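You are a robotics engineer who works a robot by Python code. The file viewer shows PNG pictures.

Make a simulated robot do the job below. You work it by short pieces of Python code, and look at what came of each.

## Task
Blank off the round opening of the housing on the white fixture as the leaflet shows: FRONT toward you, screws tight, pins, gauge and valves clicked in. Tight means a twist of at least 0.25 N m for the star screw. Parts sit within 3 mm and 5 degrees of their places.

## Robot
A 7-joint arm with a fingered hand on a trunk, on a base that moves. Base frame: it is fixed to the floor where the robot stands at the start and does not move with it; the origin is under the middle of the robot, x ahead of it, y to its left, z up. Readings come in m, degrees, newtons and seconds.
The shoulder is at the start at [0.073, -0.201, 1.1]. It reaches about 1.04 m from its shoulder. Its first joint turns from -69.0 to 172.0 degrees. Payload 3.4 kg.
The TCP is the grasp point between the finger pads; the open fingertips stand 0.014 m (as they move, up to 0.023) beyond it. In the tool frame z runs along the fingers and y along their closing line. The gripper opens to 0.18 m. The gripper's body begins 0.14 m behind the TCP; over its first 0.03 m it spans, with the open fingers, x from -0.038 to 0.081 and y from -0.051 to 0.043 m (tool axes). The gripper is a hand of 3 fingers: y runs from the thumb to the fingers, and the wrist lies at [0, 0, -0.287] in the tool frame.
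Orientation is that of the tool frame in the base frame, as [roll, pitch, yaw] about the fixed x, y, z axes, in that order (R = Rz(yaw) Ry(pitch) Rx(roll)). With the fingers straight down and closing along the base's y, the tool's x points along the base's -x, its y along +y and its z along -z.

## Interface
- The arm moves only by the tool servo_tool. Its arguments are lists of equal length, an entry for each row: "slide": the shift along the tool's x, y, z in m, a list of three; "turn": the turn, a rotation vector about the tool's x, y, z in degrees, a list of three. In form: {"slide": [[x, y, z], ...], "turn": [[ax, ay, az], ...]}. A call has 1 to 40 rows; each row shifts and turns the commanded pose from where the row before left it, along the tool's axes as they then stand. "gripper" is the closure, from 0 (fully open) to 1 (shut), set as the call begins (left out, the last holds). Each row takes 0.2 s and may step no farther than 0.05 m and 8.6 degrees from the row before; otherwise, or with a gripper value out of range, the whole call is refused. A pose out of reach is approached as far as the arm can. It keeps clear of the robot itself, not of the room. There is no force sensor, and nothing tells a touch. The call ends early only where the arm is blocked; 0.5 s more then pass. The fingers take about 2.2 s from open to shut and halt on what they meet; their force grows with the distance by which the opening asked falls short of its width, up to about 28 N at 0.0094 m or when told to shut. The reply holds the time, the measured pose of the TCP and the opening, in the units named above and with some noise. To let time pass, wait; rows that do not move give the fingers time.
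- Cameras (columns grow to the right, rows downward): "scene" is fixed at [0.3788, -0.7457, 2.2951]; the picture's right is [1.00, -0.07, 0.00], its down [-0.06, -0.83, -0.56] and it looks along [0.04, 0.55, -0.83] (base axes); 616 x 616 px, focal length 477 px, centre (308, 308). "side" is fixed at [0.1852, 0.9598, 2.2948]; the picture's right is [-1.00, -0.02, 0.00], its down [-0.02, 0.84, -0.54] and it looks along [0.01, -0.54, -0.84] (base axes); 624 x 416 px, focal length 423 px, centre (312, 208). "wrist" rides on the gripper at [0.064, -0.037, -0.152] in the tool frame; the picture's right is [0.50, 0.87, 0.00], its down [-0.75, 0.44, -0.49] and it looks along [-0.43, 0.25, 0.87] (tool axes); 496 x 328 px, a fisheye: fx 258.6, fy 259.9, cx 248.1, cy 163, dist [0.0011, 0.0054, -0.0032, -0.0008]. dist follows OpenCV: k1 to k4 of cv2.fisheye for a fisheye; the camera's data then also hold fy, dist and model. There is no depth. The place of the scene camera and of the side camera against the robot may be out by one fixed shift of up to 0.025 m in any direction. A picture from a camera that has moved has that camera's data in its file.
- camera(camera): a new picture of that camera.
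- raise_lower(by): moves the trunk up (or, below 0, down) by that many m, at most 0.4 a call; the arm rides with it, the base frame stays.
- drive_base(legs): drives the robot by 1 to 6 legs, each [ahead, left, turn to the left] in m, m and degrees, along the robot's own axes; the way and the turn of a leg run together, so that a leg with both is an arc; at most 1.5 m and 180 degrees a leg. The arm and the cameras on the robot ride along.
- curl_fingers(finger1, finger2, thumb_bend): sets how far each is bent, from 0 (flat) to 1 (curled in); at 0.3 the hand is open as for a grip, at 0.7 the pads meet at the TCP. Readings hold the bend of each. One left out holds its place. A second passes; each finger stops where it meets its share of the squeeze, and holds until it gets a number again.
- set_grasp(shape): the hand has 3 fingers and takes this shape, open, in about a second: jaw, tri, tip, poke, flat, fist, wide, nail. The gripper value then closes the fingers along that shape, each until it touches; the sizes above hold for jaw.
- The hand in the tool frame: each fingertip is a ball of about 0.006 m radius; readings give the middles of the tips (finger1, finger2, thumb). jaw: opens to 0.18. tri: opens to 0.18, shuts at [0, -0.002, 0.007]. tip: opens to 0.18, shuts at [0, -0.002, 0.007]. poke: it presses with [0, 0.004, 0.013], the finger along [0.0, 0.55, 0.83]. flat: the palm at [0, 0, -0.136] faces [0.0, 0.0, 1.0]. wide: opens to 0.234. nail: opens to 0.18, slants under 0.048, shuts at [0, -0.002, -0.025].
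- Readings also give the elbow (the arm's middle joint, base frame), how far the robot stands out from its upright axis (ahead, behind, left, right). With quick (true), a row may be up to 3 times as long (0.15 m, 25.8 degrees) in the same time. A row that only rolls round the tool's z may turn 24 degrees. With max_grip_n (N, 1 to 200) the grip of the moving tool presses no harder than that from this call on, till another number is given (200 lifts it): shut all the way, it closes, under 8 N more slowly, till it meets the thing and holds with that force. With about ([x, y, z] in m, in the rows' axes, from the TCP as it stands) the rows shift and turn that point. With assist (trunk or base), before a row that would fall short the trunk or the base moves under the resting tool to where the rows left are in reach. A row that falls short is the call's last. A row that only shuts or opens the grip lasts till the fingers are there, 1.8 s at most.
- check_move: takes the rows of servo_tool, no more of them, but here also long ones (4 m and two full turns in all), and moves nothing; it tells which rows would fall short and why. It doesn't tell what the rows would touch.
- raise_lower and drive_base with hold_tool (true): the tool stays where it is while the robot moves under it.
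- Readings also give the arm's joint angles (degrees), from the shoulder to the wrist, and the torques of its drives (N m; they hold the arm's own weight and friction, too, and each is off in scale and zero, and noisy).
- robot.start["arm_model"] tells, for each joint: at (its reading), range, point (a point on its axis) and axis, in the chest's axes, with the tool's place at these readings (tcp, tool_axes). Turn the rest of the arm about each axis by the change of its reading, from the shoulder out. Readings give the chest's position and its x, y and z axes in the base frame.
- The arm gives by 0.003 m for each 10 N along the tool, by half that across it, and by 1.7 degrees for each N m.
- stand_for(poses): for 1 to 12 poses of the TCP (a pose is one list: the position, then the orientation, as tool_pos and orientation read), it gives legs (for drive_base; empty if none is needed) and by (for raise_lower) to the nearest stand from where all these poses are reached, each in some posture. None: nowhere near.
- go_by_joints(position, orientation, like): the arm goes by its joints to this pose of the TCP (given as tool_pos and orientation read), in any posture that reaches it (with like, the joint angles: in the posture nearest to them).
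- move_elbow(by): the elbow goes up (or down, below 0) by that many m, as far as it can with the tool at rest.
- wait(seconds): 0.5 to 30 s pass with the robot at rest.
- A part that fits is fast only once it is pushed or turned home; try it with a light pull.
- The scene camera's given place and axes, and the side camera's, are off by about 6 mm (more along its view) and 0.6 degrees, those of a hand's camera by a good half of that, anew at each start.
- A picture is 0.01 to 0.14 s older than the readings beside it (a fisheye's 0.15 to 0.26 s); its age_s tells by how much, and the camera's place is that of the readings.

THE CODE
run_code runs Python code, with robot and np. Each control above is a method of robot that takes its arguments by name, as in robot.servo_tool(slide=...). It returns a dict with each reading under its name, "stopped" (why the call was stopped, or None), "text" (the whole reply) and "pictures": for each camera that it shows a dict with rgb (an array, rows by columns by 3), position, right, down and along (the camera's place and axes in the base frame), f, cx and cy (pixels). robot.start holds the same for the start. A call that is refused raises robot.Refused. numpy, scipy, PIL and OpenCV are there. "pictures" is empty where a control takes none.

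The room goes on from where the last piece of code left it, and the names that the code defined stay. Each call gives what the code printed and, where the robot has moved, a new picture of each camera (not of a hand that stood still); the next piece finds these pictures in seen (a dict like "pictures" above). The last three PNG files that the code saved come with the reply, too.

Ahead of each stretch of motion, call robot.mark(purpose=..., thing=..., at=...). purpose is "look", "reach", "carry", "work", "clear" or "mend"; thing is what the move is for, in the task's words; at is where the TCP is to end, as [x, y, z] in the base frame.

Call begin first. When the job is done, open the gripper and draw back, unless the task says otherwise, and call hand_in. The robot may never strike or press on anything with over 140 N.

Request:
begin()

```text
The code runs in /workdir/runs/start0.
time_s: 0.0
tool_pos: [0.3465, -0.3955, 1.3047]
orientation: [179.8, -0.2, 180.0]
grip_width: 0.1801
shape: jaw
bend: [0.3, 0.3, 0.3]
fingertips: [[0.0827, 0.0479, 0.0068], [-0.0823, 0.0479, 0.0068], [0.0, -0.0963, 0.0071]]
joint angles: [23.6, 146.5, 3.2, 77.9, -35.5, 115.2, 85.5]
joint torques: [5.28, 17.04, 6.13, -4.34, 0.49, -0.07, 0.09]
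elbow: [0.0286, -0.4105, 1.4219]
trunk travel left (down, up): [-0.209, 0.333]
robot x, y, heading: [-0.0012, 0.0031, 0.2]
stands out: [0.438, 0.272, 0.262, 0.511]
chest position: [0.0553, -0.0053, 1.1037]
chest axes: [[0.9838, 0.0009, -0.1793], [0.0, 1.0, 0.0049], [0.1793, -0.0049, 0.9838]]
at 0 s; pictures: scene, wrist, side
```

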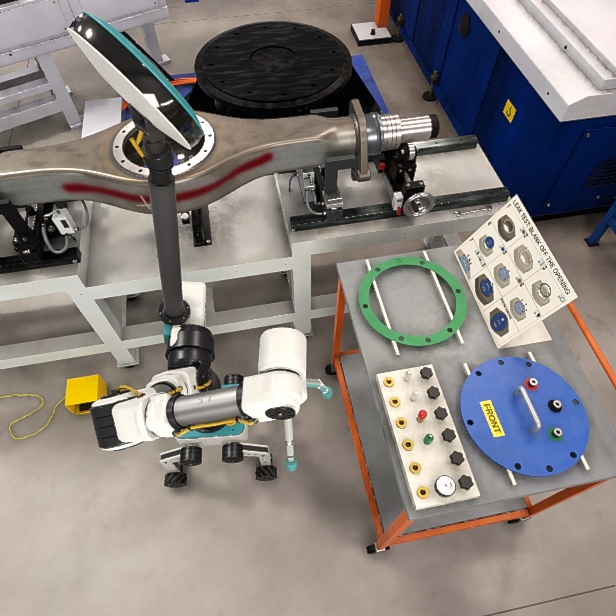

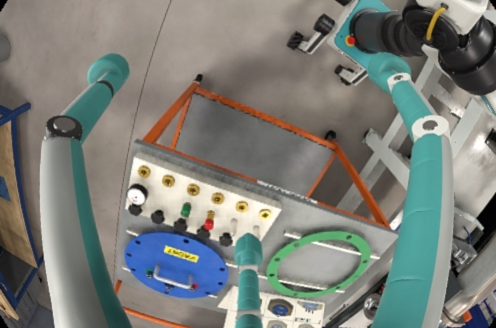

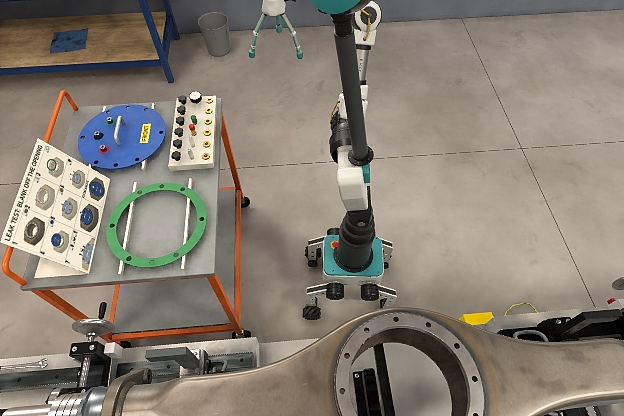

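```python
import cv2, json
from PIL import Image
print(robot.start.keys())
for k,v in robot.start.items():
    if k not in ('pictures','text'): print(k, v)
P=robot.start['pictures']
for c in P:
    print(c,{k:(v if k!='rgb' else v.shape) for k,v in P[c].items()})
def crop(img,box,s,name):
    x0,y0,x1,y1=box
    im=Image.fromarray(img[y0:y1,x0:x1]).resize(((x1-x0)*s,(y1-y0)*s),Image.LANCZOS)
    im.save(name); return im
crop(P['scene']['rgb'],(440,185,590,355),7,'a.png')
crop(P['side']['rgb'],(0,130,120,285),7,'b.png')
crop(P['scene']['rgb'],(360,345,600,515),5,'c.png')
```

```text
dict_keys(['stopped', 'text', 'time_s', 'tool_pos', 'orientation', 'grip_width', 'shape', 'bend', 'fingertips', 'joint angles', 'joint torques', 'elbow', 'trunk travel left (down, up)', 'robot x, y, heading', 'stands out', 'chest position', 'chest axes', 'pictures', 'arm_model'])
stopped None
time_s 0.0
tool_pos [0.3465, -0.3955, 1.3047]
orientation [179.8, -0.2, 180.0]
grip_width 0.1801
shape jaw
bend [0.3, 0.3, 0.3]
fingertips [[0.0827, 0.0479, 0.0068], [-0.0823, 0.0479, 0.0068], [0.0, -0.0963, 0.0071]]
joint angles [23.6, 146.5, 3.2, 77.9, -35.5, 115.2, 85.5]
joint torques [5.28, 17.04, 6.13, -4.34, 0.49, -0.07, 0.09]
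elbow [0.0286, -0.4105, 1.4219]
trunk travel left (down, up) [-0.209, 0.333]
robot x, y, heading [-0.0012, 0.0031, 0.2]
stands out [0.438, 0.272, 0.262, 0.511]
chest position [0.0553, -0.0053, 1.1037]
chest axes [[0.9838, 0.0009, -0.1793], [0.0, 1.0, 0.0049], [0.1793, -0.0049, 0.9838]]
arm_model {'at': [23.62, 146.54, 3.22, 77.87, -35.5, 115.16, 85.5], 'range': [[-66.0, 170.0], [-23.0, 147.0], [-147.0, 147.0], [2.0, 144.0], [-164.0, 164.0], [-115.0, 115.0], [-172.0, 172.0]], 'point': [[0.0175, -0.1206, 0.0009], [0.0174, -0.1955, 0.0012], [-0.0214, -0.2587, 0.0897], [-0.0831, -0.4046, 0.3099], [-0.0076, -0.4298, 0.3972], [0.1935, -0.3801, 0.538], [0.2034, -0.3805, 0.484]], 'axis': [[-0.0009, -1.0, 0.0049], [-0.9154, -0.0011, -0.4026], [-0.3364, -0.5473, 0.7664], [-0.2724, 0.8355, 0.4772], [0.8107, -0.0679, 0.5815], [0.0792, 0.9968, 0.0059], [0.1805, -0.0085, -0.9835]], 'slides': [False, False, False, False, False, False, False], 'tcp': [0.2453, -0.3825, 0.2556], 'tool_axes': [[-0.9836, 0.0005, -0.1805], [0.002, 1.0, -0.0083], [0.1805, -0.0085, -0.9835]]}
scene {'position': array([ 0.3788, -0.7457,  2.2951]), 'right': array([ 0.9977, -0.0676,  0.    ]), 'down': array([-0.0562, -0.8298, -0.5552]), 'along': array([ 0.0375,  0.5539, -0.8317]), 'f': 477.1, 'cx': 308.0, 'cy': 308.0, 'age_s': 0.025, 'rgb': (616, 616, 3)}
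wrist {'position': array([ 0.2801, -0.4332,  1.457 ]), 'right': array([-0.5   ,  0.866 ,  0.0023]), 'down': array([0.7542, 0.4341, 0.4926]), 'along': array([ 0.4256,  0.2481, -0.8702]), 'f': 258.6, 'cx': 248.1, 'cy': 163.0, 'fy': 259.9, 'dist': array([ 0.0011,  0.0054, -0.0032, -0.0008]), 'model': 'fisheye', 'age_s': 0.183, 'rgb': (328, 496, 3)}
side {'position': array([0.1852, 0.9598, 2.2948]), 'right': array([-0.9997, -0.0235,  0.    ]), 'down': array([-0.0198,  0.8406, -0.5414]), 'along': array([ 0.0127, -0.5412, -0.8408]), 'f': 422.9, 'cx': 312.0, 'cy': 208.0, 'age_s': 0.034, 'rgb': (416, 624, 3)}
at 0 s; pictures: a.png, b.png, c.png
```

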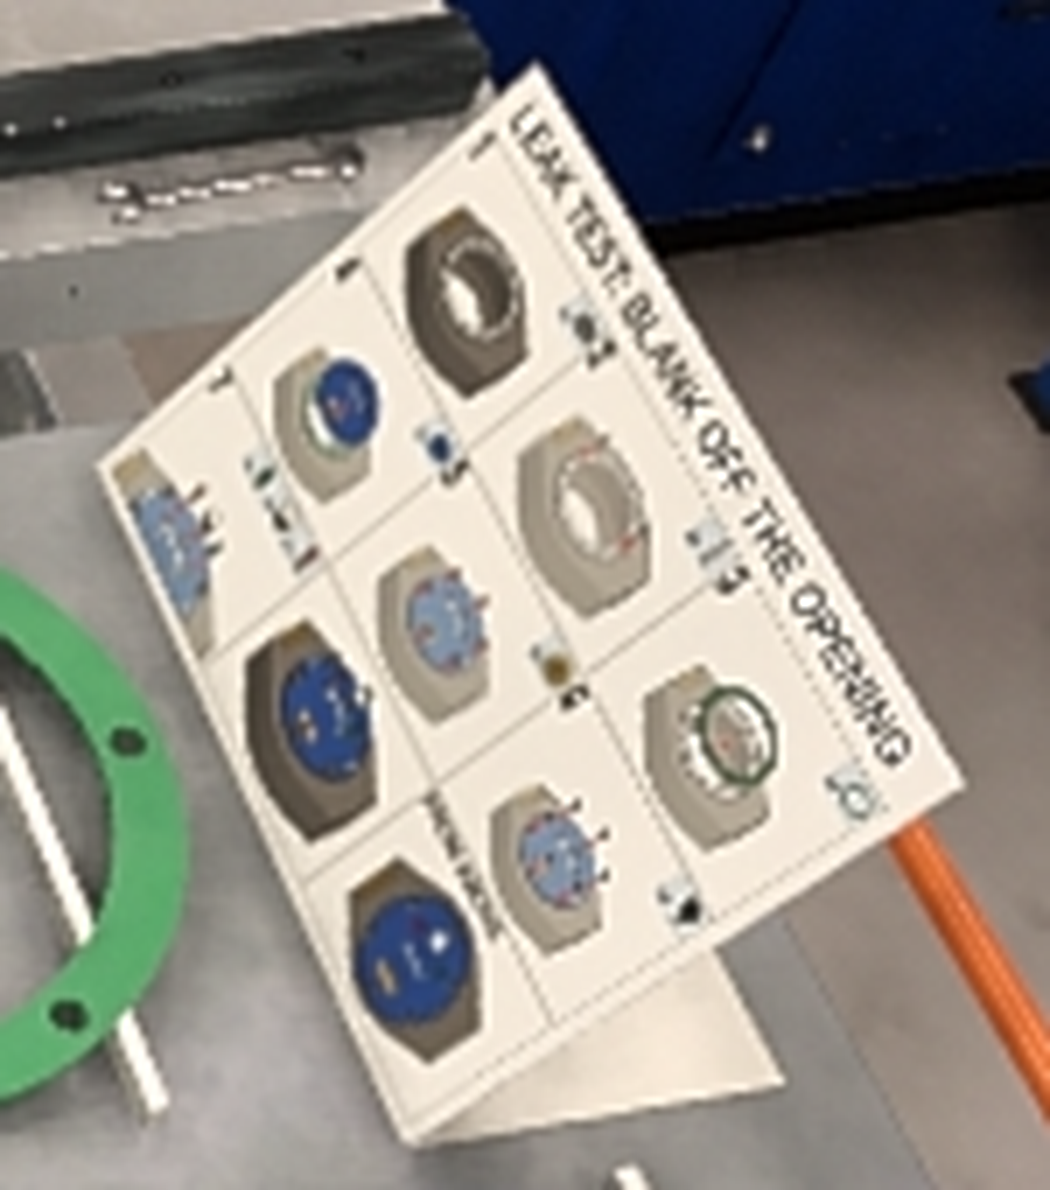

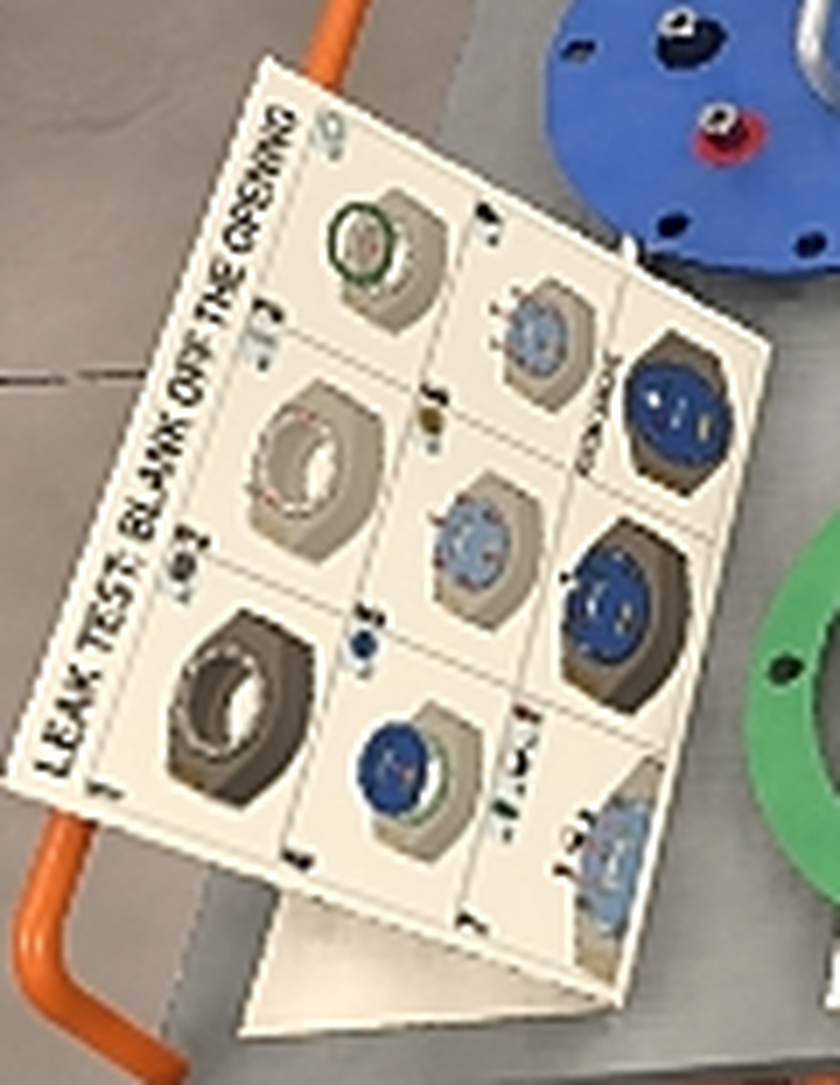

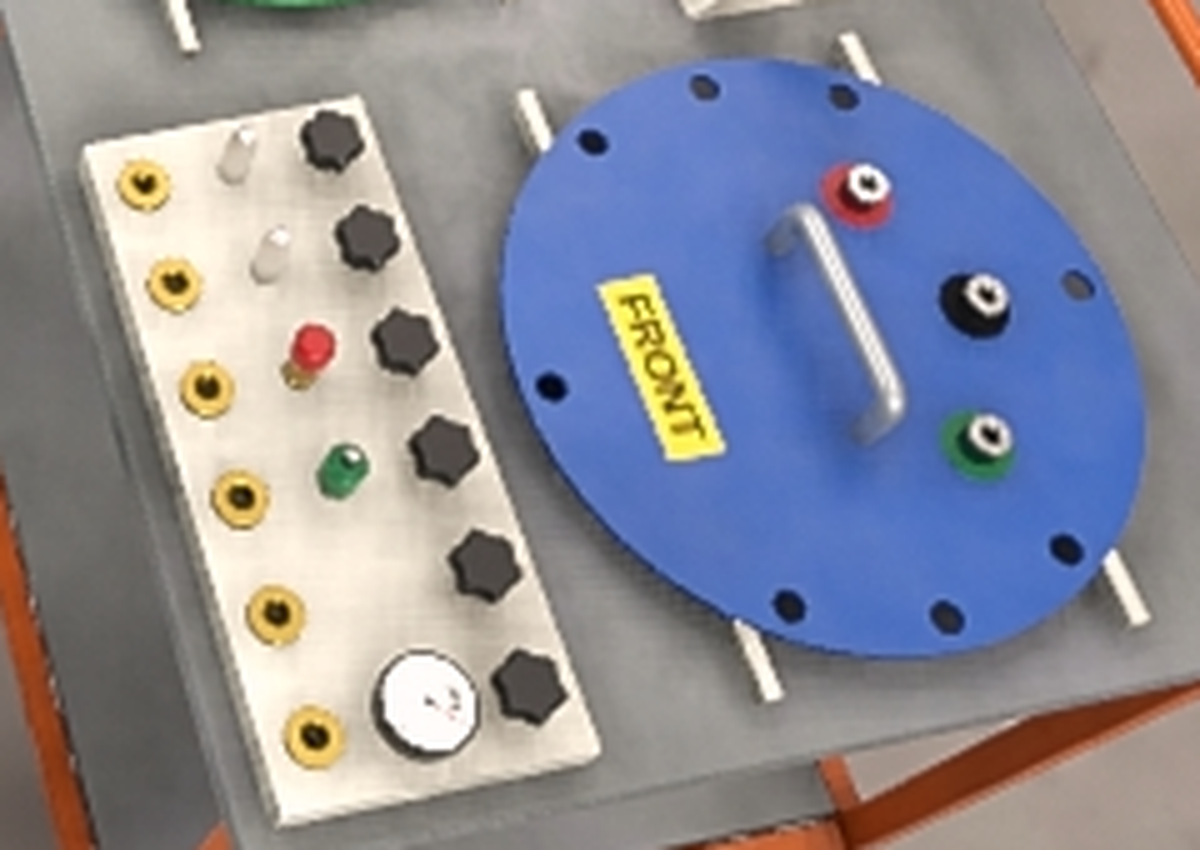

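```python
import time
def avg(cam,n=8):
    ims=[]
    for i in range(n):
        r=robot.camera(camera=cam); p=r['pictures'][cam]; ims.append(p['rgb'].astype(float))
    q=dict(p); q['rgb']=np.clip(np.mean(ims,0)+.5,0,255).astype(np.uint8); q['r']={k:v for k,v in r.items() if k not in('pictures','text')}
    return q
S0=avg('scene',10); D0=avg('side',10); W0=avg('wrist',6)
print(S0['r'])
crop(D0['rgb'],(300,290,520,416),5,'a.png')
crop(S0['rgb'],(60,80,280,240),5,'b.png')
crop(D0['rgb'],(60,80,240,290),5,'c.png')
```

```text
{'stopped': None, 'taken': ''}
at 0 s; pictures: a.png, b.png, c.png
```

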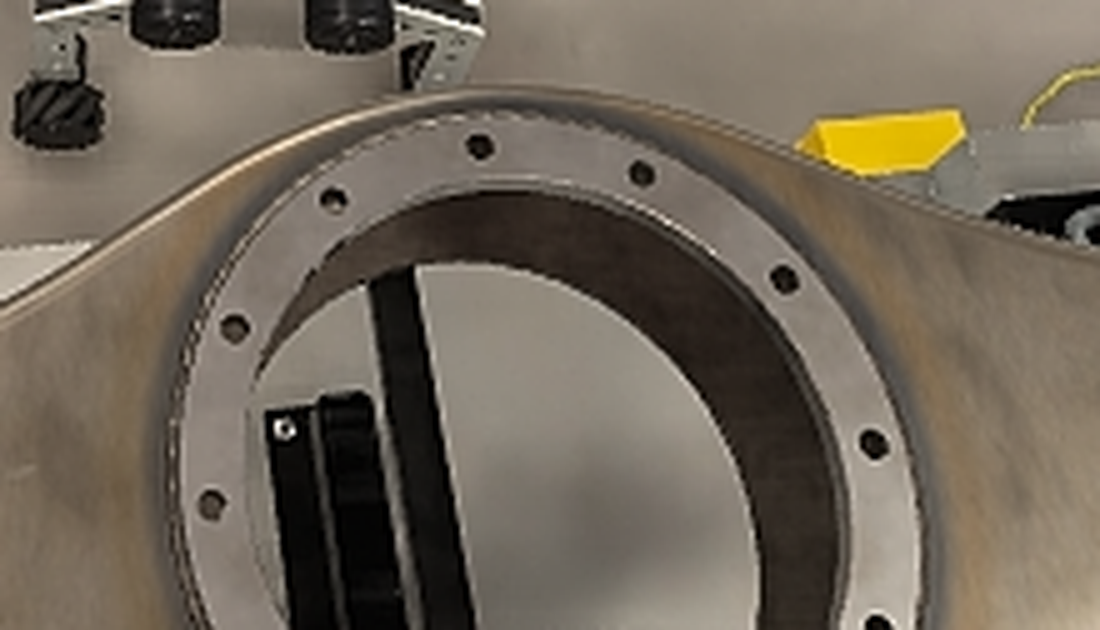

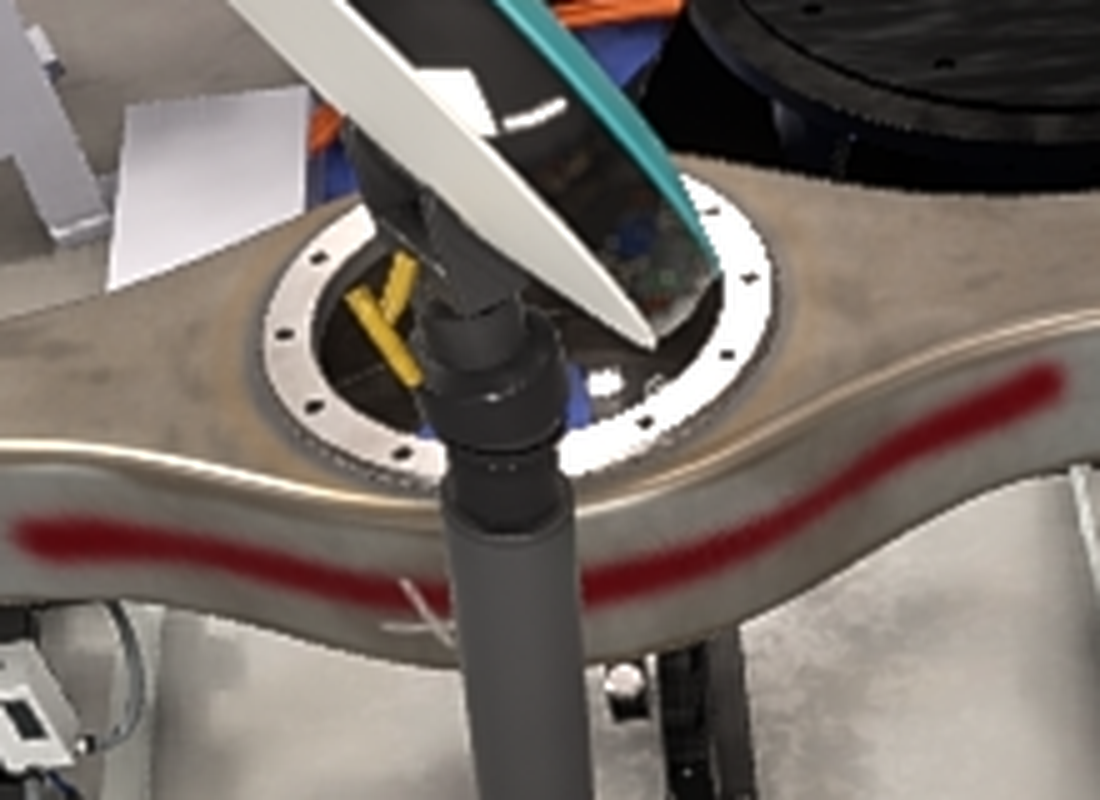

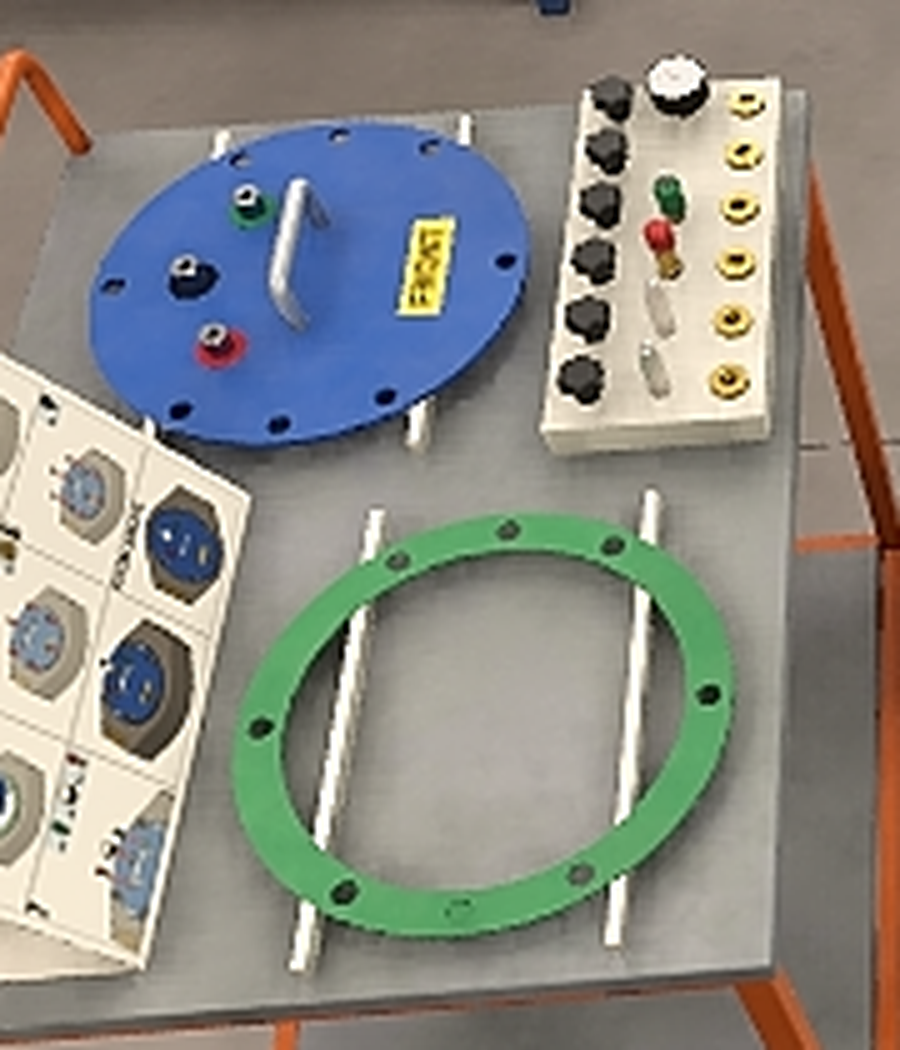

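```python
from scipy.spatial.transform import Rotation as Rot
from scipy.optimize import least_squares
np.set_printoptions(precision=4,suppress=True,linewidth=160)
def camR(p): return np.stack([p['right'],p['down'],p['along']],1)
def ray(p,uv):
    uv=np.atleast_2d(np.array(uv,float))
    if p.get('model')=='fisheye':
        K=np.array([[p['f'],0,p['cx']],[0,p['fy'],p['cy']],[0,0,1.]])
        x=(uv[:,0]-p['cx'])/p['f']; y=(uv[:,1]-p['cy'])/p['fy']
        td=np.hypot(x,y); t=td.copy(); k=p['dist']
        for i in range(10): t=td/(1+k[0]*t**2+k[1]*t**4+k[2]*t**6+k[3]*t**8)
        s=np.sin(t)/np.maximum(td,1e-12)
        d=np.stack([x*s,y*s,np.cos(t)],1)
    else:
        d=np.stack([(uv[:,0]-p['cx'])/p['f'],(uv[:,1]-p['cy'])/p['f'],np.ones(len(uv))],1)
    d=d@camR(p).T
    return d/np.linalg.norm(d,axis=1,keepdims=True)
def proj(p,X):
    X=np.atleast_2d(np.array(X,float)); c=(X-p['position'])@camR(p)
    if p.get('model')=='fisheye':
        r=np.hypot(c[:,0],c[:,1]); t=np.arctan2(r,c[:,2]); k=p['dist']
        td=t*(1+k[0]*t**2+k[1]*t**4+k[2]*t**6+k[3]*t**8); s=td/np.maximum(r,1e-12)
        return np.stack([p['cx']+p['f']*c[:,0]*s,p['cy']+p['fy']*c[:,1]*s],1)
    return np.stack([p['cx']+p['f']*c[:,0]/c[:,2],p['cy']+p['f']*c[:,1]/c[:,2]],1)
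def onz(p,uv,z):
    d=ray(p,uv); t=(z-p['position'][2])/d[:,2]
    return p['position']+d*t[:,None]
def tri(obs):
    A=np.zeros((3,3));b=np.zeros(3)
    for p,uv in obs:
        d=ray(p,uv)[0]; M=np.eye(3)-np.outer(d,d); A+=M; b+=M@p['position']
    X=np.linalg.solve(A,b)
    return X,[np.round(proj(p,X)[0]-uv,1) for p,uv in obs]
def cs(x,y,box,s): return np.array([box[0]+(x+.5)/s-.5,box[1]+(y+.5)/s-.5])
sc=lambda x,y:cs(x,y,(360,345),5); sd=lambda x,y:cs(x,y,(60,80),5)
pts={'cov front hole':((551,386),(506,261)),'cov back hole':((1077,284),(112,286)),'cov L pin':((705,87),(279,424)),'cov R pin':((947,617),(339,134)),
'cov L60':((594,141),(386,397)),'cov L120':((843,97),(180,411)),'cov R60':((790,606),(430,148)),'cov R120':((1066,549),(239,160)),
'red sock':((869,185),(214,336)),'blk sock':((986,295),(185,268)),'grn sock':((990,435),(247,197)),
'w1':((144,184),(729,380)),'w6':((315,736),(746,102)),'s1':((332,139),(581,377)),'s6':((530,686),(612,95)),'gauge':((428,702),(677,78)),'red':((314,343),(659,230)),'grn':((351,457),(666,183)),
'pin1':((245,136),(648,349)),'pin2':((280,235),(654,287)),'tray c1':((85,148),(768,417)),'tray c2':((358,97),(543,432)),'tray c3':((280,822),(779,77))}
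for k,(a,b) in pts.items():
    X,e=tri([(S0,sc(*a)),(D0,sd(*b))]); print(k,X,e)
sh=lambda x,y:cs(x,y,(60,80),5); dh=lambda x,y:cs(x,y,(300,290),5)
for z in (1.0,1.05,1.1,1.15):
    print(z)
    print(onz(D0,[dh(*q) for q in [(211,505),(234,328),(333,199),(480,146),(642,173),(785,279),(874,444),(877,628)]],z)[:,:2].T)
    print(onz(S0,[sh(*q) for q in [(712,211),(750,277),(727,355),(645,422),(402,453),(315,406),(284,333),(319,258)]],z)[:,:2].T)
# leaflet
ls=lambda x,y:cs(x,y,(440,185),7); ld=lambda x,y:cs(x,y,(0,130),7)
for a,b in [((535,62),(-5,783)),((966,785),(268,57)),((408,1143),(772,347)),((97,465),(620,1008))]:
    print(tri([(S0,ls(*a)),(D0,ld(*b))]))
src=np.float32([ls(535,62),ls(966,785),ls(408,1143),ls(97,465)])
Hh=cv2.getPerspectiveTransform(src,np.float32([[0,0],[1200,0],[1200,1000],[0,1000]]))
Image.fromarray(cv2.warpPerspective(S0['rgb'],Hh,(1200,1000),flags=cv2.INTER_LANCZOS4)).save('a.png')
src=np.float32([ld(-5,783),ld(268,57),ld(772,347),ld(620,1008)])
Hh=cv2.getPerspectiveTransform(src,np.float32([[0,0],[1200,0],[1200,1000],[0,1000]]))
Image.fromarray(cv2.warpPerspective(D0['rgb'],Hh,(1200,1000),flags=cv2.INTER_LANCZOS4)).save('b.png')
crop(W0['rgb'],(100,120,400,328),4,'c.png')
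```

```text
cov front hole [ 0.874  -0.2827  0.9481] [array([-3.6,  1. ]), array([-2.6, -0.5])]
cov back hole [ 1.2008 -0.2441  0.9527] [array([-3.8,  1.3]), array([-2.8, -0.9])]
cov L pin [ 1.0185 -0.0991  0.9513] [array([-3.5,  1.2]), array([-2.9, -0.7])]
cov R pin [ 1.0558 -0.4293  0.952 ] [array([-4.2,  1.2]), array([-2.7, -0.8])]
cov L60 [ 0.9397 -0.1302  0.9496] [array([-3.5,  1.2]), array([-2.9, -0.6])]
cov L120 [ 1.1033 -0.1116  0.9506] [array([-3.4,  1.2]), array([-2.9, -0.7])]
cov R60 [ 0.9724 -0.4168  0.9487] [array([-4.2,  1.2]), array([-2.7, -0.7])]
cov R120 [ 1.1368 -0.3968  0.9504] [array([-4. ,  1.2]), array([-2.6, -0.8])]
red sock [ 1.0897 -0.1787  0.9666] [array([-4. ,  1.4]), array([-3.1, -0.8])]
blk sock [ 1.1353 -0.2527  0.9672] [array([-4. ,  1.3]), array([-2.9, -0.9])]
grn sock [ 1.1065 -0.3355  0.9678] [array([-4.3,  1.3]), array([-3. , -0.9])]
w1 [ 0.6558 -0.144   0.9605] [array([-3. ,  0.8]), array([-2.4, -0.2])]
w6 [ 0.6943 -0.4687  0.9587] [array([-4. ,  0.9]), array([-2.4, -0.3])]
s1 [ 0.7704 -0.1305  0.978 ] [array([-3.2,  1. ]), array([-2.6, -0.4])]
s6 [ 0.8086 -0.4555  0.9778] [array([-4.2,  1.1]), array([-2.6, -0.5])]
gauge [ 0.7485 -0.4629  0.9917] [array([-4.2,  1. ]), array([-2.6, -0.5])]
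red [ 0.7258 -0.2679  1.0041] [array([-3.6,  1. ]), array([-2.6, -0.4])]
grn [ 0.7345 -0.3314  0.9947] [array([-4. ,  1.1]), array([-2.8, -0.4])]
pin1 [ 0.7107 -0.1377  1.0053] [array([-3.3,  0.9]), array([-2.6, -0.4])]
pin2 [ 0.7181 -0.2026  1.0065] [array([-3.6,  1. ]), array([-2.7, -0.4])]
tray c1 [ 0.6232 -0.1136  0.9513] [array([-3.6,  0.9]), array([-2.9, -0.2])]
tray c2 [ 0.7998 -0.0921  0.9546] [array([-3.1,  1. ]), array([-2.5, -0.4])]
tray c3 [ 0.6703 -0.5087  0.9518] [array([-3.5,  0.8]), array([-2.1, -0.3])]
1.0
[[ 0.1053  0.0902  0.0278 -0.0653 -0.1641 -0.2421 -0.2784 -0.2624]
 [ 0.743   0.6446  0.5661  0.5308  0.5454  0.6081  0.7012  0.7978]]
[[ 0.0372  0.075   0.0606 -0.0019 -0.1953 -0.274  -0.3138 -0.2992]
 [ 1.1343  1.0391  0.9363  0.8558  0.8311  0.8941  0.9903  1.0906]]
1.05
[[ 0.1084  0.0939  0.0339 -0.0556 -0.1506 -0.2256 -0.2605 -0.2451]
 [ 0.7514  0.6568  0.5813  0.5473  0.5614  0.6217  0.7112  0.804 ]]
[[ 0.0504  0.0867  0.0729  0.0128 -0.1731 -0.2488 -0.2871 -0.273 ]
 [ 1.0617  0.9702  0.8713  0.794   0.7702  0.8308  0.9233  1.0197]]
1.1
[[ 0.1115  0.0975  0.04   -0.046  -0.1371 -0.2091 -0.2426 -0.2278]
 [ 0.7598  0.669   0.5965  0.5639  0.5774  0.6353  0.7211  0.8103]]
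[[ 0.0636  0.0984  0.0852  0.0275 -0.151  -0.2236 -0.2604 -0.2469]
 [ 0.9891  0.9013  0.8064  0.7322  0.7094  0.7675  0.8563  0.9489]]
1.15
[[ 0.1146  0.1012  0.046  -0.0363 -0.1236 -0.1926 -0.2247 -0.2105]
 [ 0.7681  0.6812  0.6117  0.5805  0.5934  0.6489  0.7311  0.8165]]
[[ 0.0767  0.1101  0.0974  0.0422 -0.1288 -0.1984 -0.2336 -0.2207]
 [ 0.9165  0.8324  0.7414  0.6703  0.6485  0.7042  0.7892  0.878 ]]
(array([1.1332, 0.388 , 1.1945]), [array([-2.8,  1.6]), array([-3.8, -0.8])])
(array([ 1.1796, -0.0271,  1.1878]), [array([-4.2,  1.9]), array([-3.8, -1.3])])
(array([ 1.033 , -0.0391,  0.9319]), [array([-3.6,  1.3]), array([-3.2, -0.7])])
(array([0.9875, 0.3732, 0.9357]), [array([-2.4,  1. ]), array([-2.9, -0.3])])
at 0 s; pictures: a.png, b.png, c.png
```

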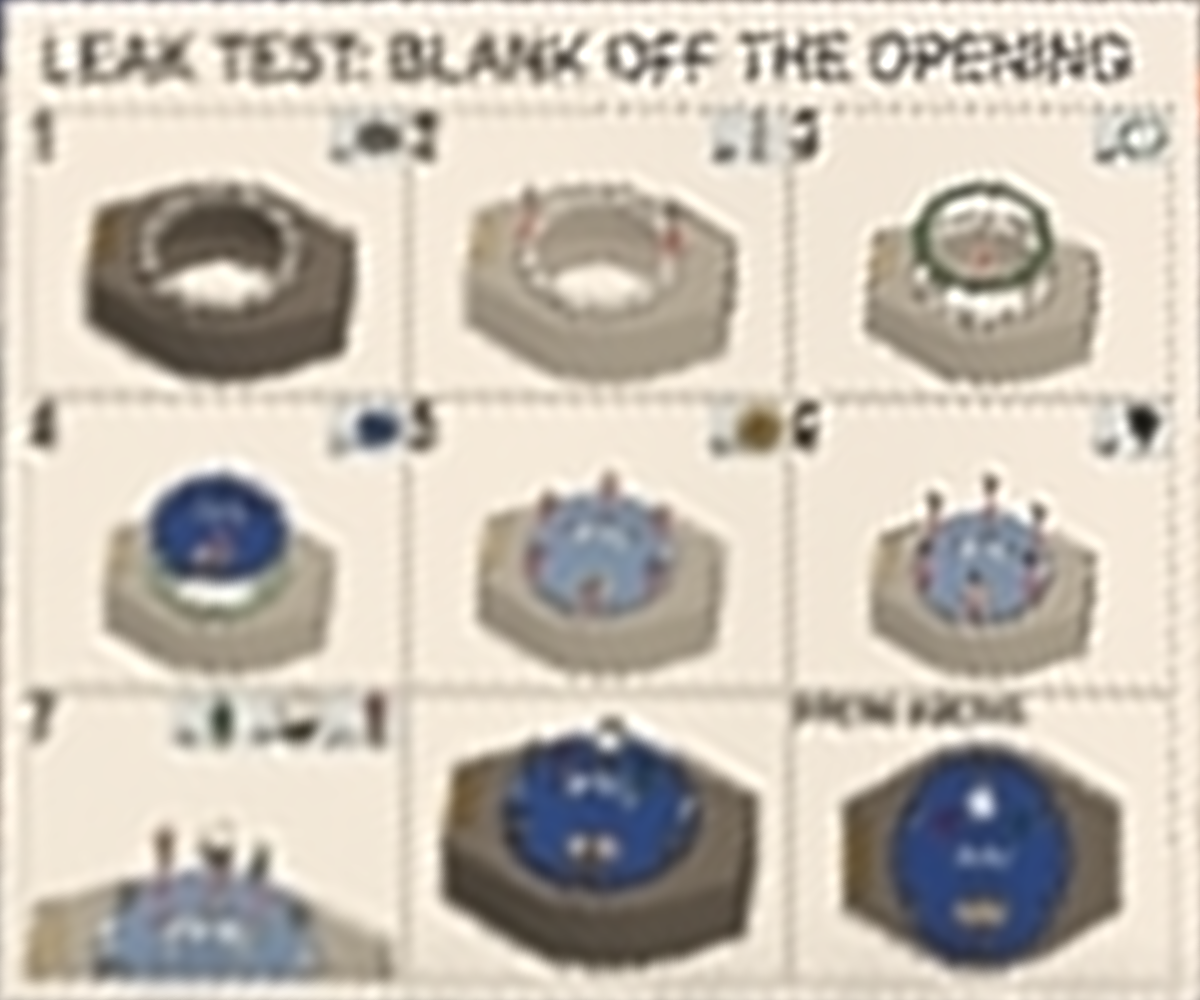

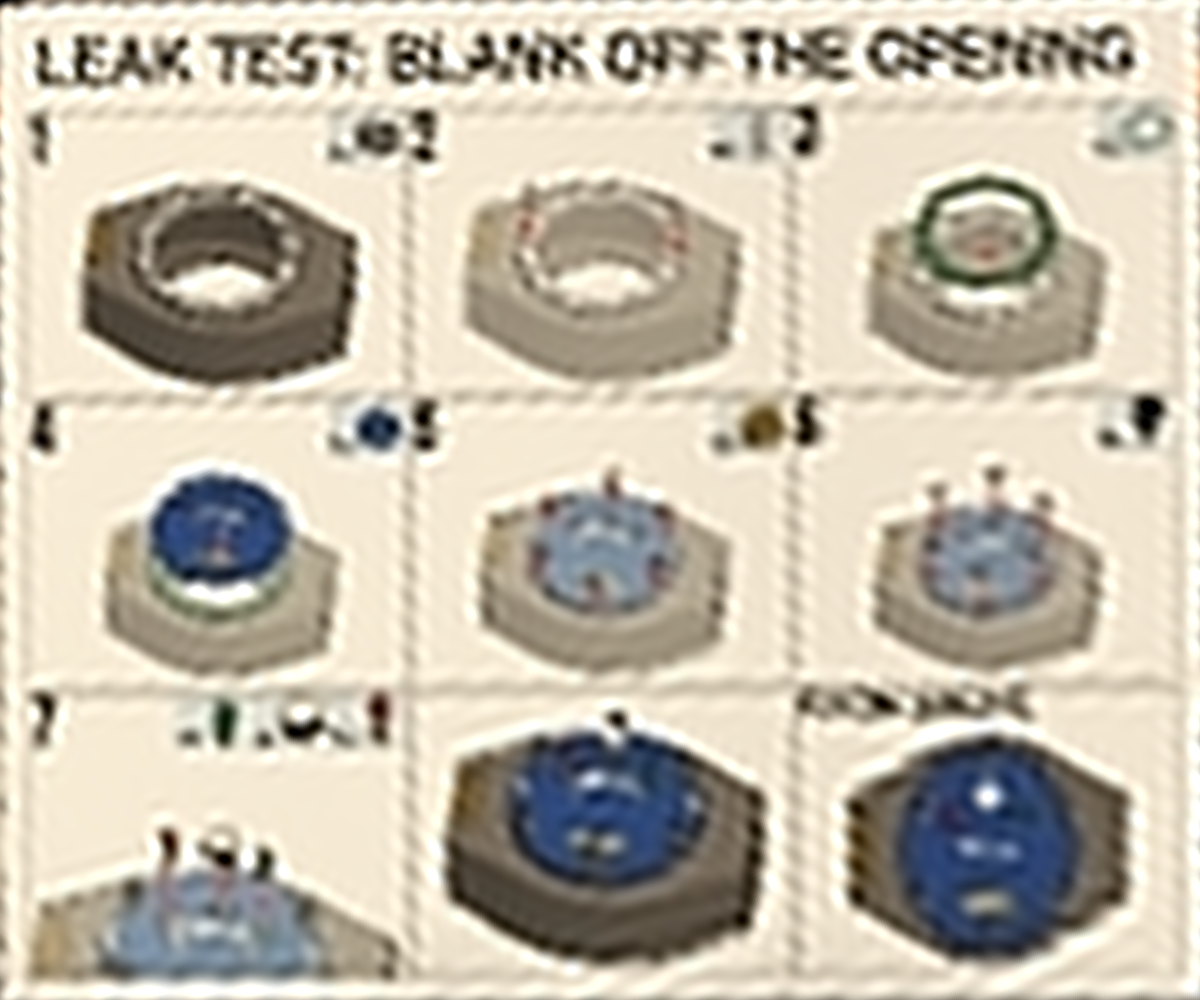

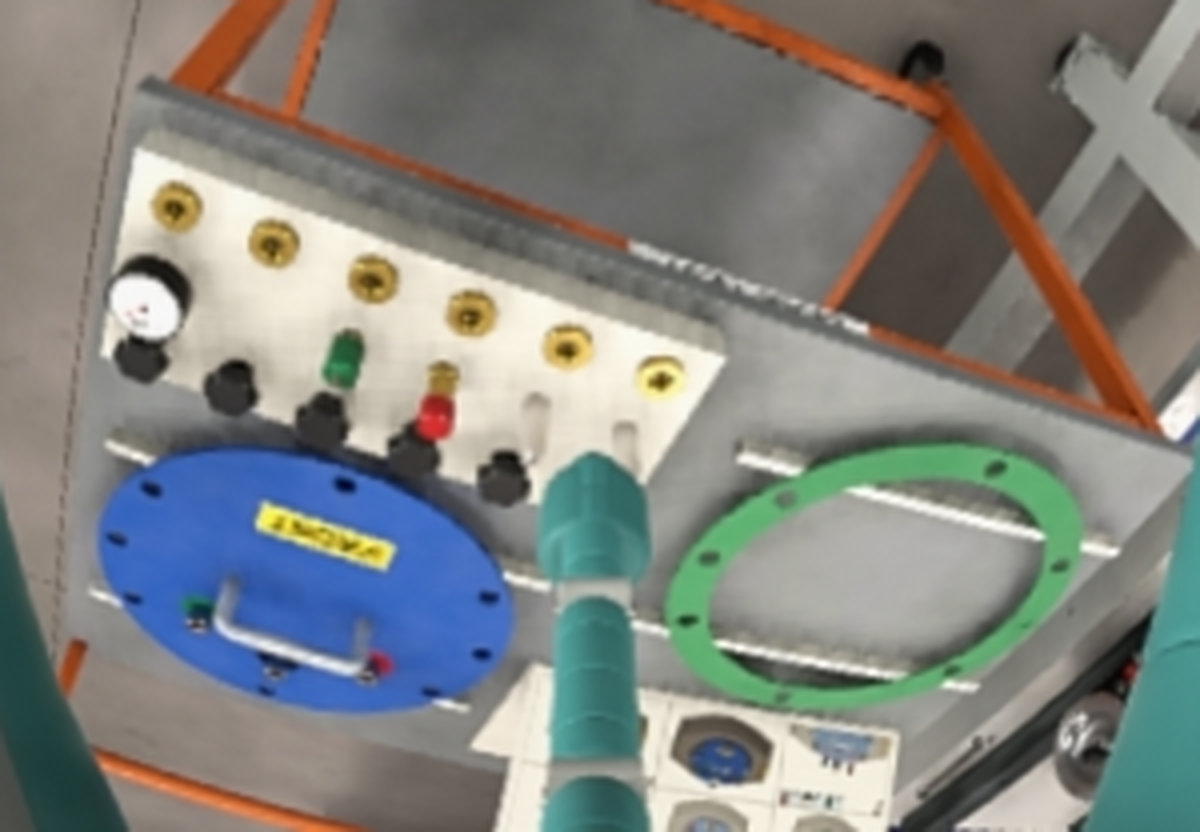

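```python
wc=lambda x,y:cs(x,y,(100,120),4)
wp={'cov front hole':(345,484),'cov back hole':(265,691),'cov L pin':(481,654),'cov R pin':(117,538),'cov L60':(489,597),'cov L120':(430,692),'cov R60':(151,489),'cov R120':(133,599),
'w1':(660,377),'w6':(177,208),'s1':None,'s6':(140,360),'gauge':(143,306),'red':(434,424),'grn':(340,381),'tray c1':(725,355),'tray c3':(136,148)}
obs=[]
for k,(a,b) in pts.items():
    o=[('S',sc(*a)),('D',sd(*b))]
    if wp.get(k): o.append(('W',wc(*wp[k])))
    obs.append((k,o))
hD=[(211,505),(234,328),(333,199),(480,146),(642,173),(785,279),(874,444),(877,628)]
hS=[(750,277),(727,355),(645,422),None,(402,453),(315,406),(284,333),(319,258)]
for i,(a,b) in enumerate(zip(hS,hD)):
    if a: obs.append(('h%d'%i,[('S',sh(*a)),('D',dh(*b))]))
for i,(a,b) in enumerate([((535,62),(-5,783)),((966,785),(268,57)),((408,1143),(772,347)),((97,465),(620,1008))]): obs.append(('l%d'%i,[('S',ls(*a)),('D',ld(*b))]))
def adj(p,x):
    q=dict(p); R=Rot.from_rotvec(x[3:6]).as_matrix()@camR(p); q['position']=p['position']+x[:3]; q['right'],q['down'],q['along']=R.T; return q
C0={'S':S0,'D':D0,'W':W0}
X0=np.array([tri([(C0[c],uv) for c,uv in o])[0] for k,o in obs])
def res(x):
    C={'S':adj(S0,np.r_[x[0:3]+x[18:21],x[3:6]]),'D':adj(D0,np.r_[x[6:9]+x[18:21],x[9:12]]),'W':adj(W0,x[12:18])}
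    X=x[21:].reshape(-1,3); r=[]
    for (k,o),Xi in zip(obs,X):
        for c,uv in o: r+=list((proj(C[c],Xi)[0]-uv)/0.4)
    sg=np.r_[[.006]*3,[.008]*3,[.006]*3,[.008]*3,[.003]*3,[.005]*3,[.015]*3]
    res.C=C
    return np.r_[r,x[:21]/sg]
s=least_squares(res,np.r_[np.zeros(21),X0.ravel()]); r=res(s.x); print(s.x[:21],np.sqrt(np.mean(r**2)))
S1,D1,W1=res.C['S'],res.C['D'],res.C['W']
PX={k:X for (k,o),X in zip(obs,s.x[21:].reshape(-1,3))}
for k in PX: print(k,PX[k])
Image.fromarray(S0['rgb']).resize((1232,1232),Image.LANCZOS).save('a.png')
Image.fromarray(D0['rgb']).resize((1248,832),Image.LANCZOS).save('b.png')
```

```text
[-0.0031 -0.0025 -0.003  -0.0096  0.0023 -0.0041  0.0003  0.0002  0.002  -0.0006 -0.0021  0.007   0.0007  0.0006  0.0002  0.      0.0012 -0.     -0.0176
 -0.0145 -0.006 ] 0.40582580664572987
cov front hole [ 0.8666 -0.3096  0.9248]
cov back hole [ 1.199  -0.2704  0.9268]
cov L pin [ 1.0136 -0.124   0.9256]
cov R pin [ 1.052  -0.457   0.9266]
cov L60 [ 0.9334 -0.1554  0.9246]
cov L120 [ 1.0996 -0.1363  0.9251]
cov R60 [ 0.967  -0.4444  0.9254]
cov R120 [ 1.1338 -0.4242  0.9255]
red sock [ 1.0862 -0.2041  0.9411]
blk sock [ 1.1325 -0.2786  0.9416]
grn sock [ 1.1035 -0.3623  0.9428]
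w1 [ 0.6453 -0.1703  0.9384]
w6 [ 0.6844 -0.4968  0.9386]
s1 [ 0.7614 -0.1563  0.9558]
s6 [ 0.8004 -0.4833  0.9576]
gauge [ 0.7394 -0.4911  0.9727]
red [ 0.7164 -0.2948  0.9843]
grn [ 0.7254 -0.3585  0.9738]
pin1 [ 0.701  -0.1636  0.9842]
pin2 [ 0.7087 -0.2288  0.9859]
tray c1 [ 0.613  -0.1395  0.9305]
tray c2 [ 0.7913 -0.1176  0.9314]
tray c3 [ 0.6599 -0.5363  0.9335]
h0 [0.1019 0.7555 1.1635]
h1 [0.0891 0.6696 1.1628]
h2 [0.0353 0.601  1.1635]
h4 [-0.1315  0.5818  1.1629]
h5 [-0.1994  0.636   1.1627]
h6 [-0.2318  0.7168  1.1634]
h7 [-0.2183  0.801   1.1637]
l0 [1.1302 0.3695 1.1682]
l1 [ 1.1767 -0.0493  1.1646]
l2 [ 1.0286 -0.0636  0.9054]
l3 [0.9828 0.3527 0.9055]
at 0 s; pictures: a.png, b.png
```

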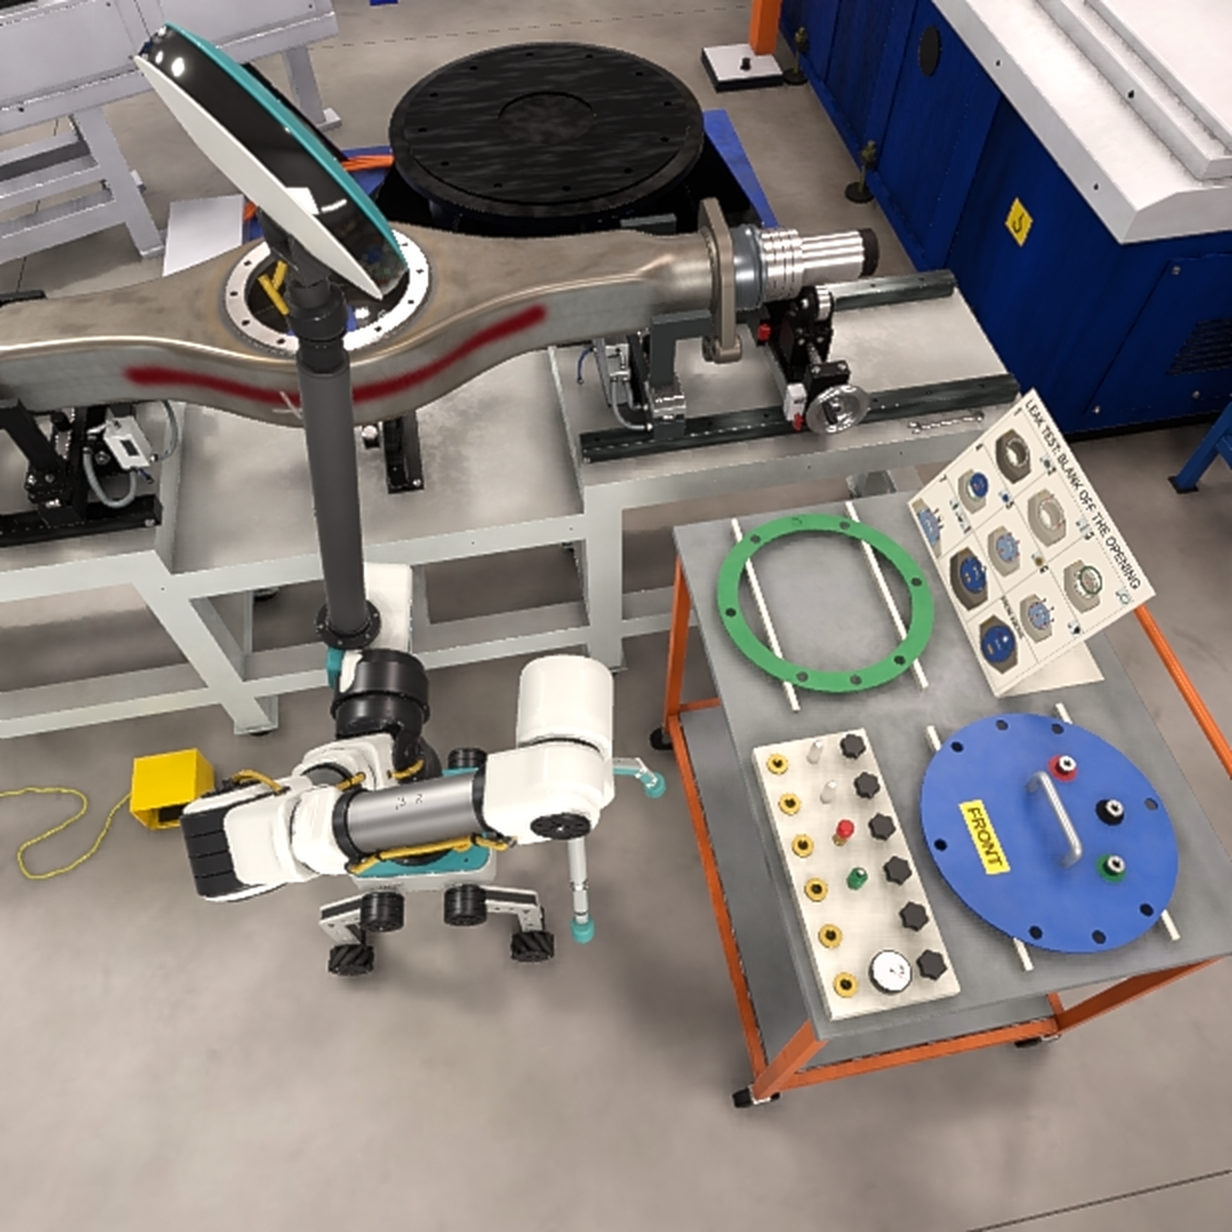

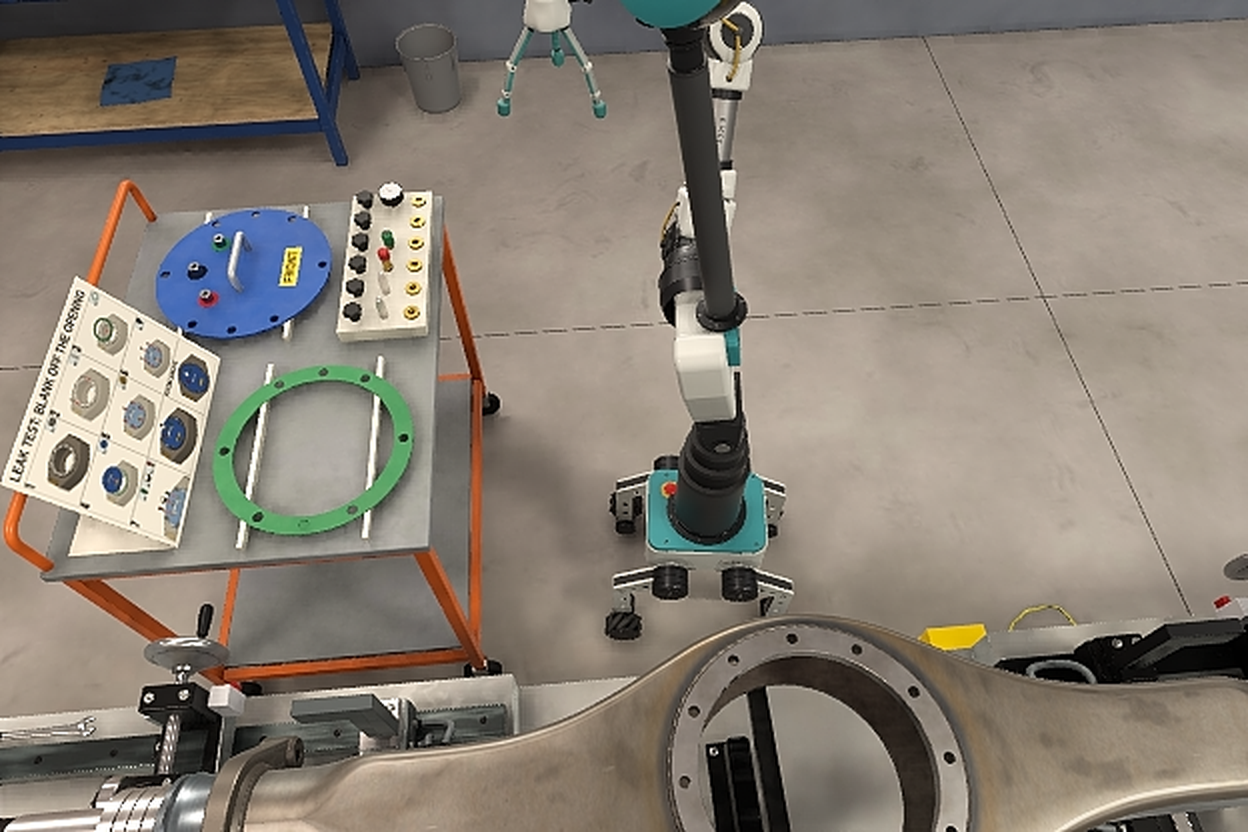

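```python
h2=lambda x,y:np.array([(x+.5)/2-.5,(y+.5)/2-.5])
print('fixture corner',tri([(S1,h2(583,487)),(D1,h2(515,675))]))
print('cart corner',tri([(S1,h2(672,527)),(D1,h2(430,548))]))
print('cart corner2',tri([(S1,h2(818,1036)),(D1,h2(443,197))]))
print('pedal',tri([(S1,h2(198,749)),(D1,h2(920,630))]))
for n,q in [('leg foot',(255,735)),('leg foot2',(605,672)),('pedal',(150,830)),('pedal',(212,815)),('cart wheel',(660,745)),('cart wheel',(750,1105)),('rw',(350,970)),('rw',(532,958))]:
    print(n,onz(S1,h2(*q),0.0))
for n,q in [('edge',(170,572)),('edge',(583,512)),('edge',(0,572))]:
    print(n,onz(S1,h2(*q),0.7),onz(S1,h2(*q),0.75))
H=np.array([PX['h%d'%i] for i in (0,1,2,4,5,6,7)]); idx=np.array([0,1,2,4,5,6,7])
f=lambda x:(np.c_[x[0]+x[2]*np.cos(x[3]-idx*np.pi/6),x[1]+x[2]*np.sin(x[3]-idx*np.pi/6)]-H[:,:2]).ravel()
s=least_squares(f,[0,.7,.17,0.1]); print(s.x,np.degrees(s.x[3]),s.fun)
def pose(p,yaw): return list(map(float,p))+[180.,0.,float(yaw)]
for yaw in (180,-90,90,0):
    try:
        print(yaw,'tray',robot.stand_for(poses=[pose((.645,-.17,.94),yaw),pose((.8,-.483,.96),yaw),pose((.8,-.483,1.1),yaw)])['text'])
        print(yaw,'flange',robot.stand_for(poses=[pose((-.085,.9,1.17),yaw),pose((-.085,.9,1.3),yaw),pose((-.045,.57,1.17),yaw),pose((-.23,.72,1.17),yaw),pose((.1,.755,1.17),yaw)])['text'])
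    except Exception as e: print(e)
```

```text
fixture corner (array([0.3778, 0.5285, 0.7971]), [array([-0.5,  0.1]), array([-0.5,  0. ])])
cart corner (array([0.5374, 0.3351, 0.8943]), [array([-0.1,  0. ]), array([-0.1,  0. ])])
cart corner2 (array([ 0.6433, -0.5523,  0.8999]), [array([0., 0.]), array([ 0., -0.])])
pedal (array([-0.5292,  0.2473,  0.2878]), [array([ 1.4, -0. ]), array([ 1.3, -0.2])])
leg foot [[-0.5206  0.4235  0.    ]]
leg foot2 [[0.4166 0.5479 0.    ]]
pedal [[-0.7471  0.1769  0.    ]]
pedal [[-0.5987  0.2057  0.    ]]
cart wheel [[0.5465 0.3168 0.    ]]
cart wheel [[ 0.6572 -0.541   0.    ]]
rw [[-0.2211 -0.1984  0.    ]]
rw [[ 0.198  -0.2019  0.    ]]
edge [[-0.4754  0.4468  0.7   ]] [[-0.4492  0.4087  0.75  ]]
edge [[0.3774 0.5431 0.7   ]] [[0.3768 0.5019 0.75  ]]
edge [[-0.8235  0.4722  0.7   ]] [[-0.7863  0.4333  0.75  ]]
[-0.0649  0.7358  0.1676  0.1164] 6.666591127486381 [-0.0002 -0.0003 -0.0001 -0.0002 -0.      0.0003  0.0003  0.      0.0001 -0.0004  0.0005 -0.0005 -0.0005  0.0011]
180 tray legs: [[0.225, -0.15, 0.0]]
by: 0.0
180 flange legs: None
by: None
-90 tray legs: [[0.225, -0.15, 0.0]]
by: 0.0
-90 flange legs: None
by: None
90 tray legs: [[0.225, -0.15, 0.0]]
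by: 0.0
90 flange legs: None
by: None
0 tray legs: [[0.225, -0.15, 0.0]]
by: 0.0
0 flange legs: None
by: None
at 0 s; pictures: scene, wrist, side
```

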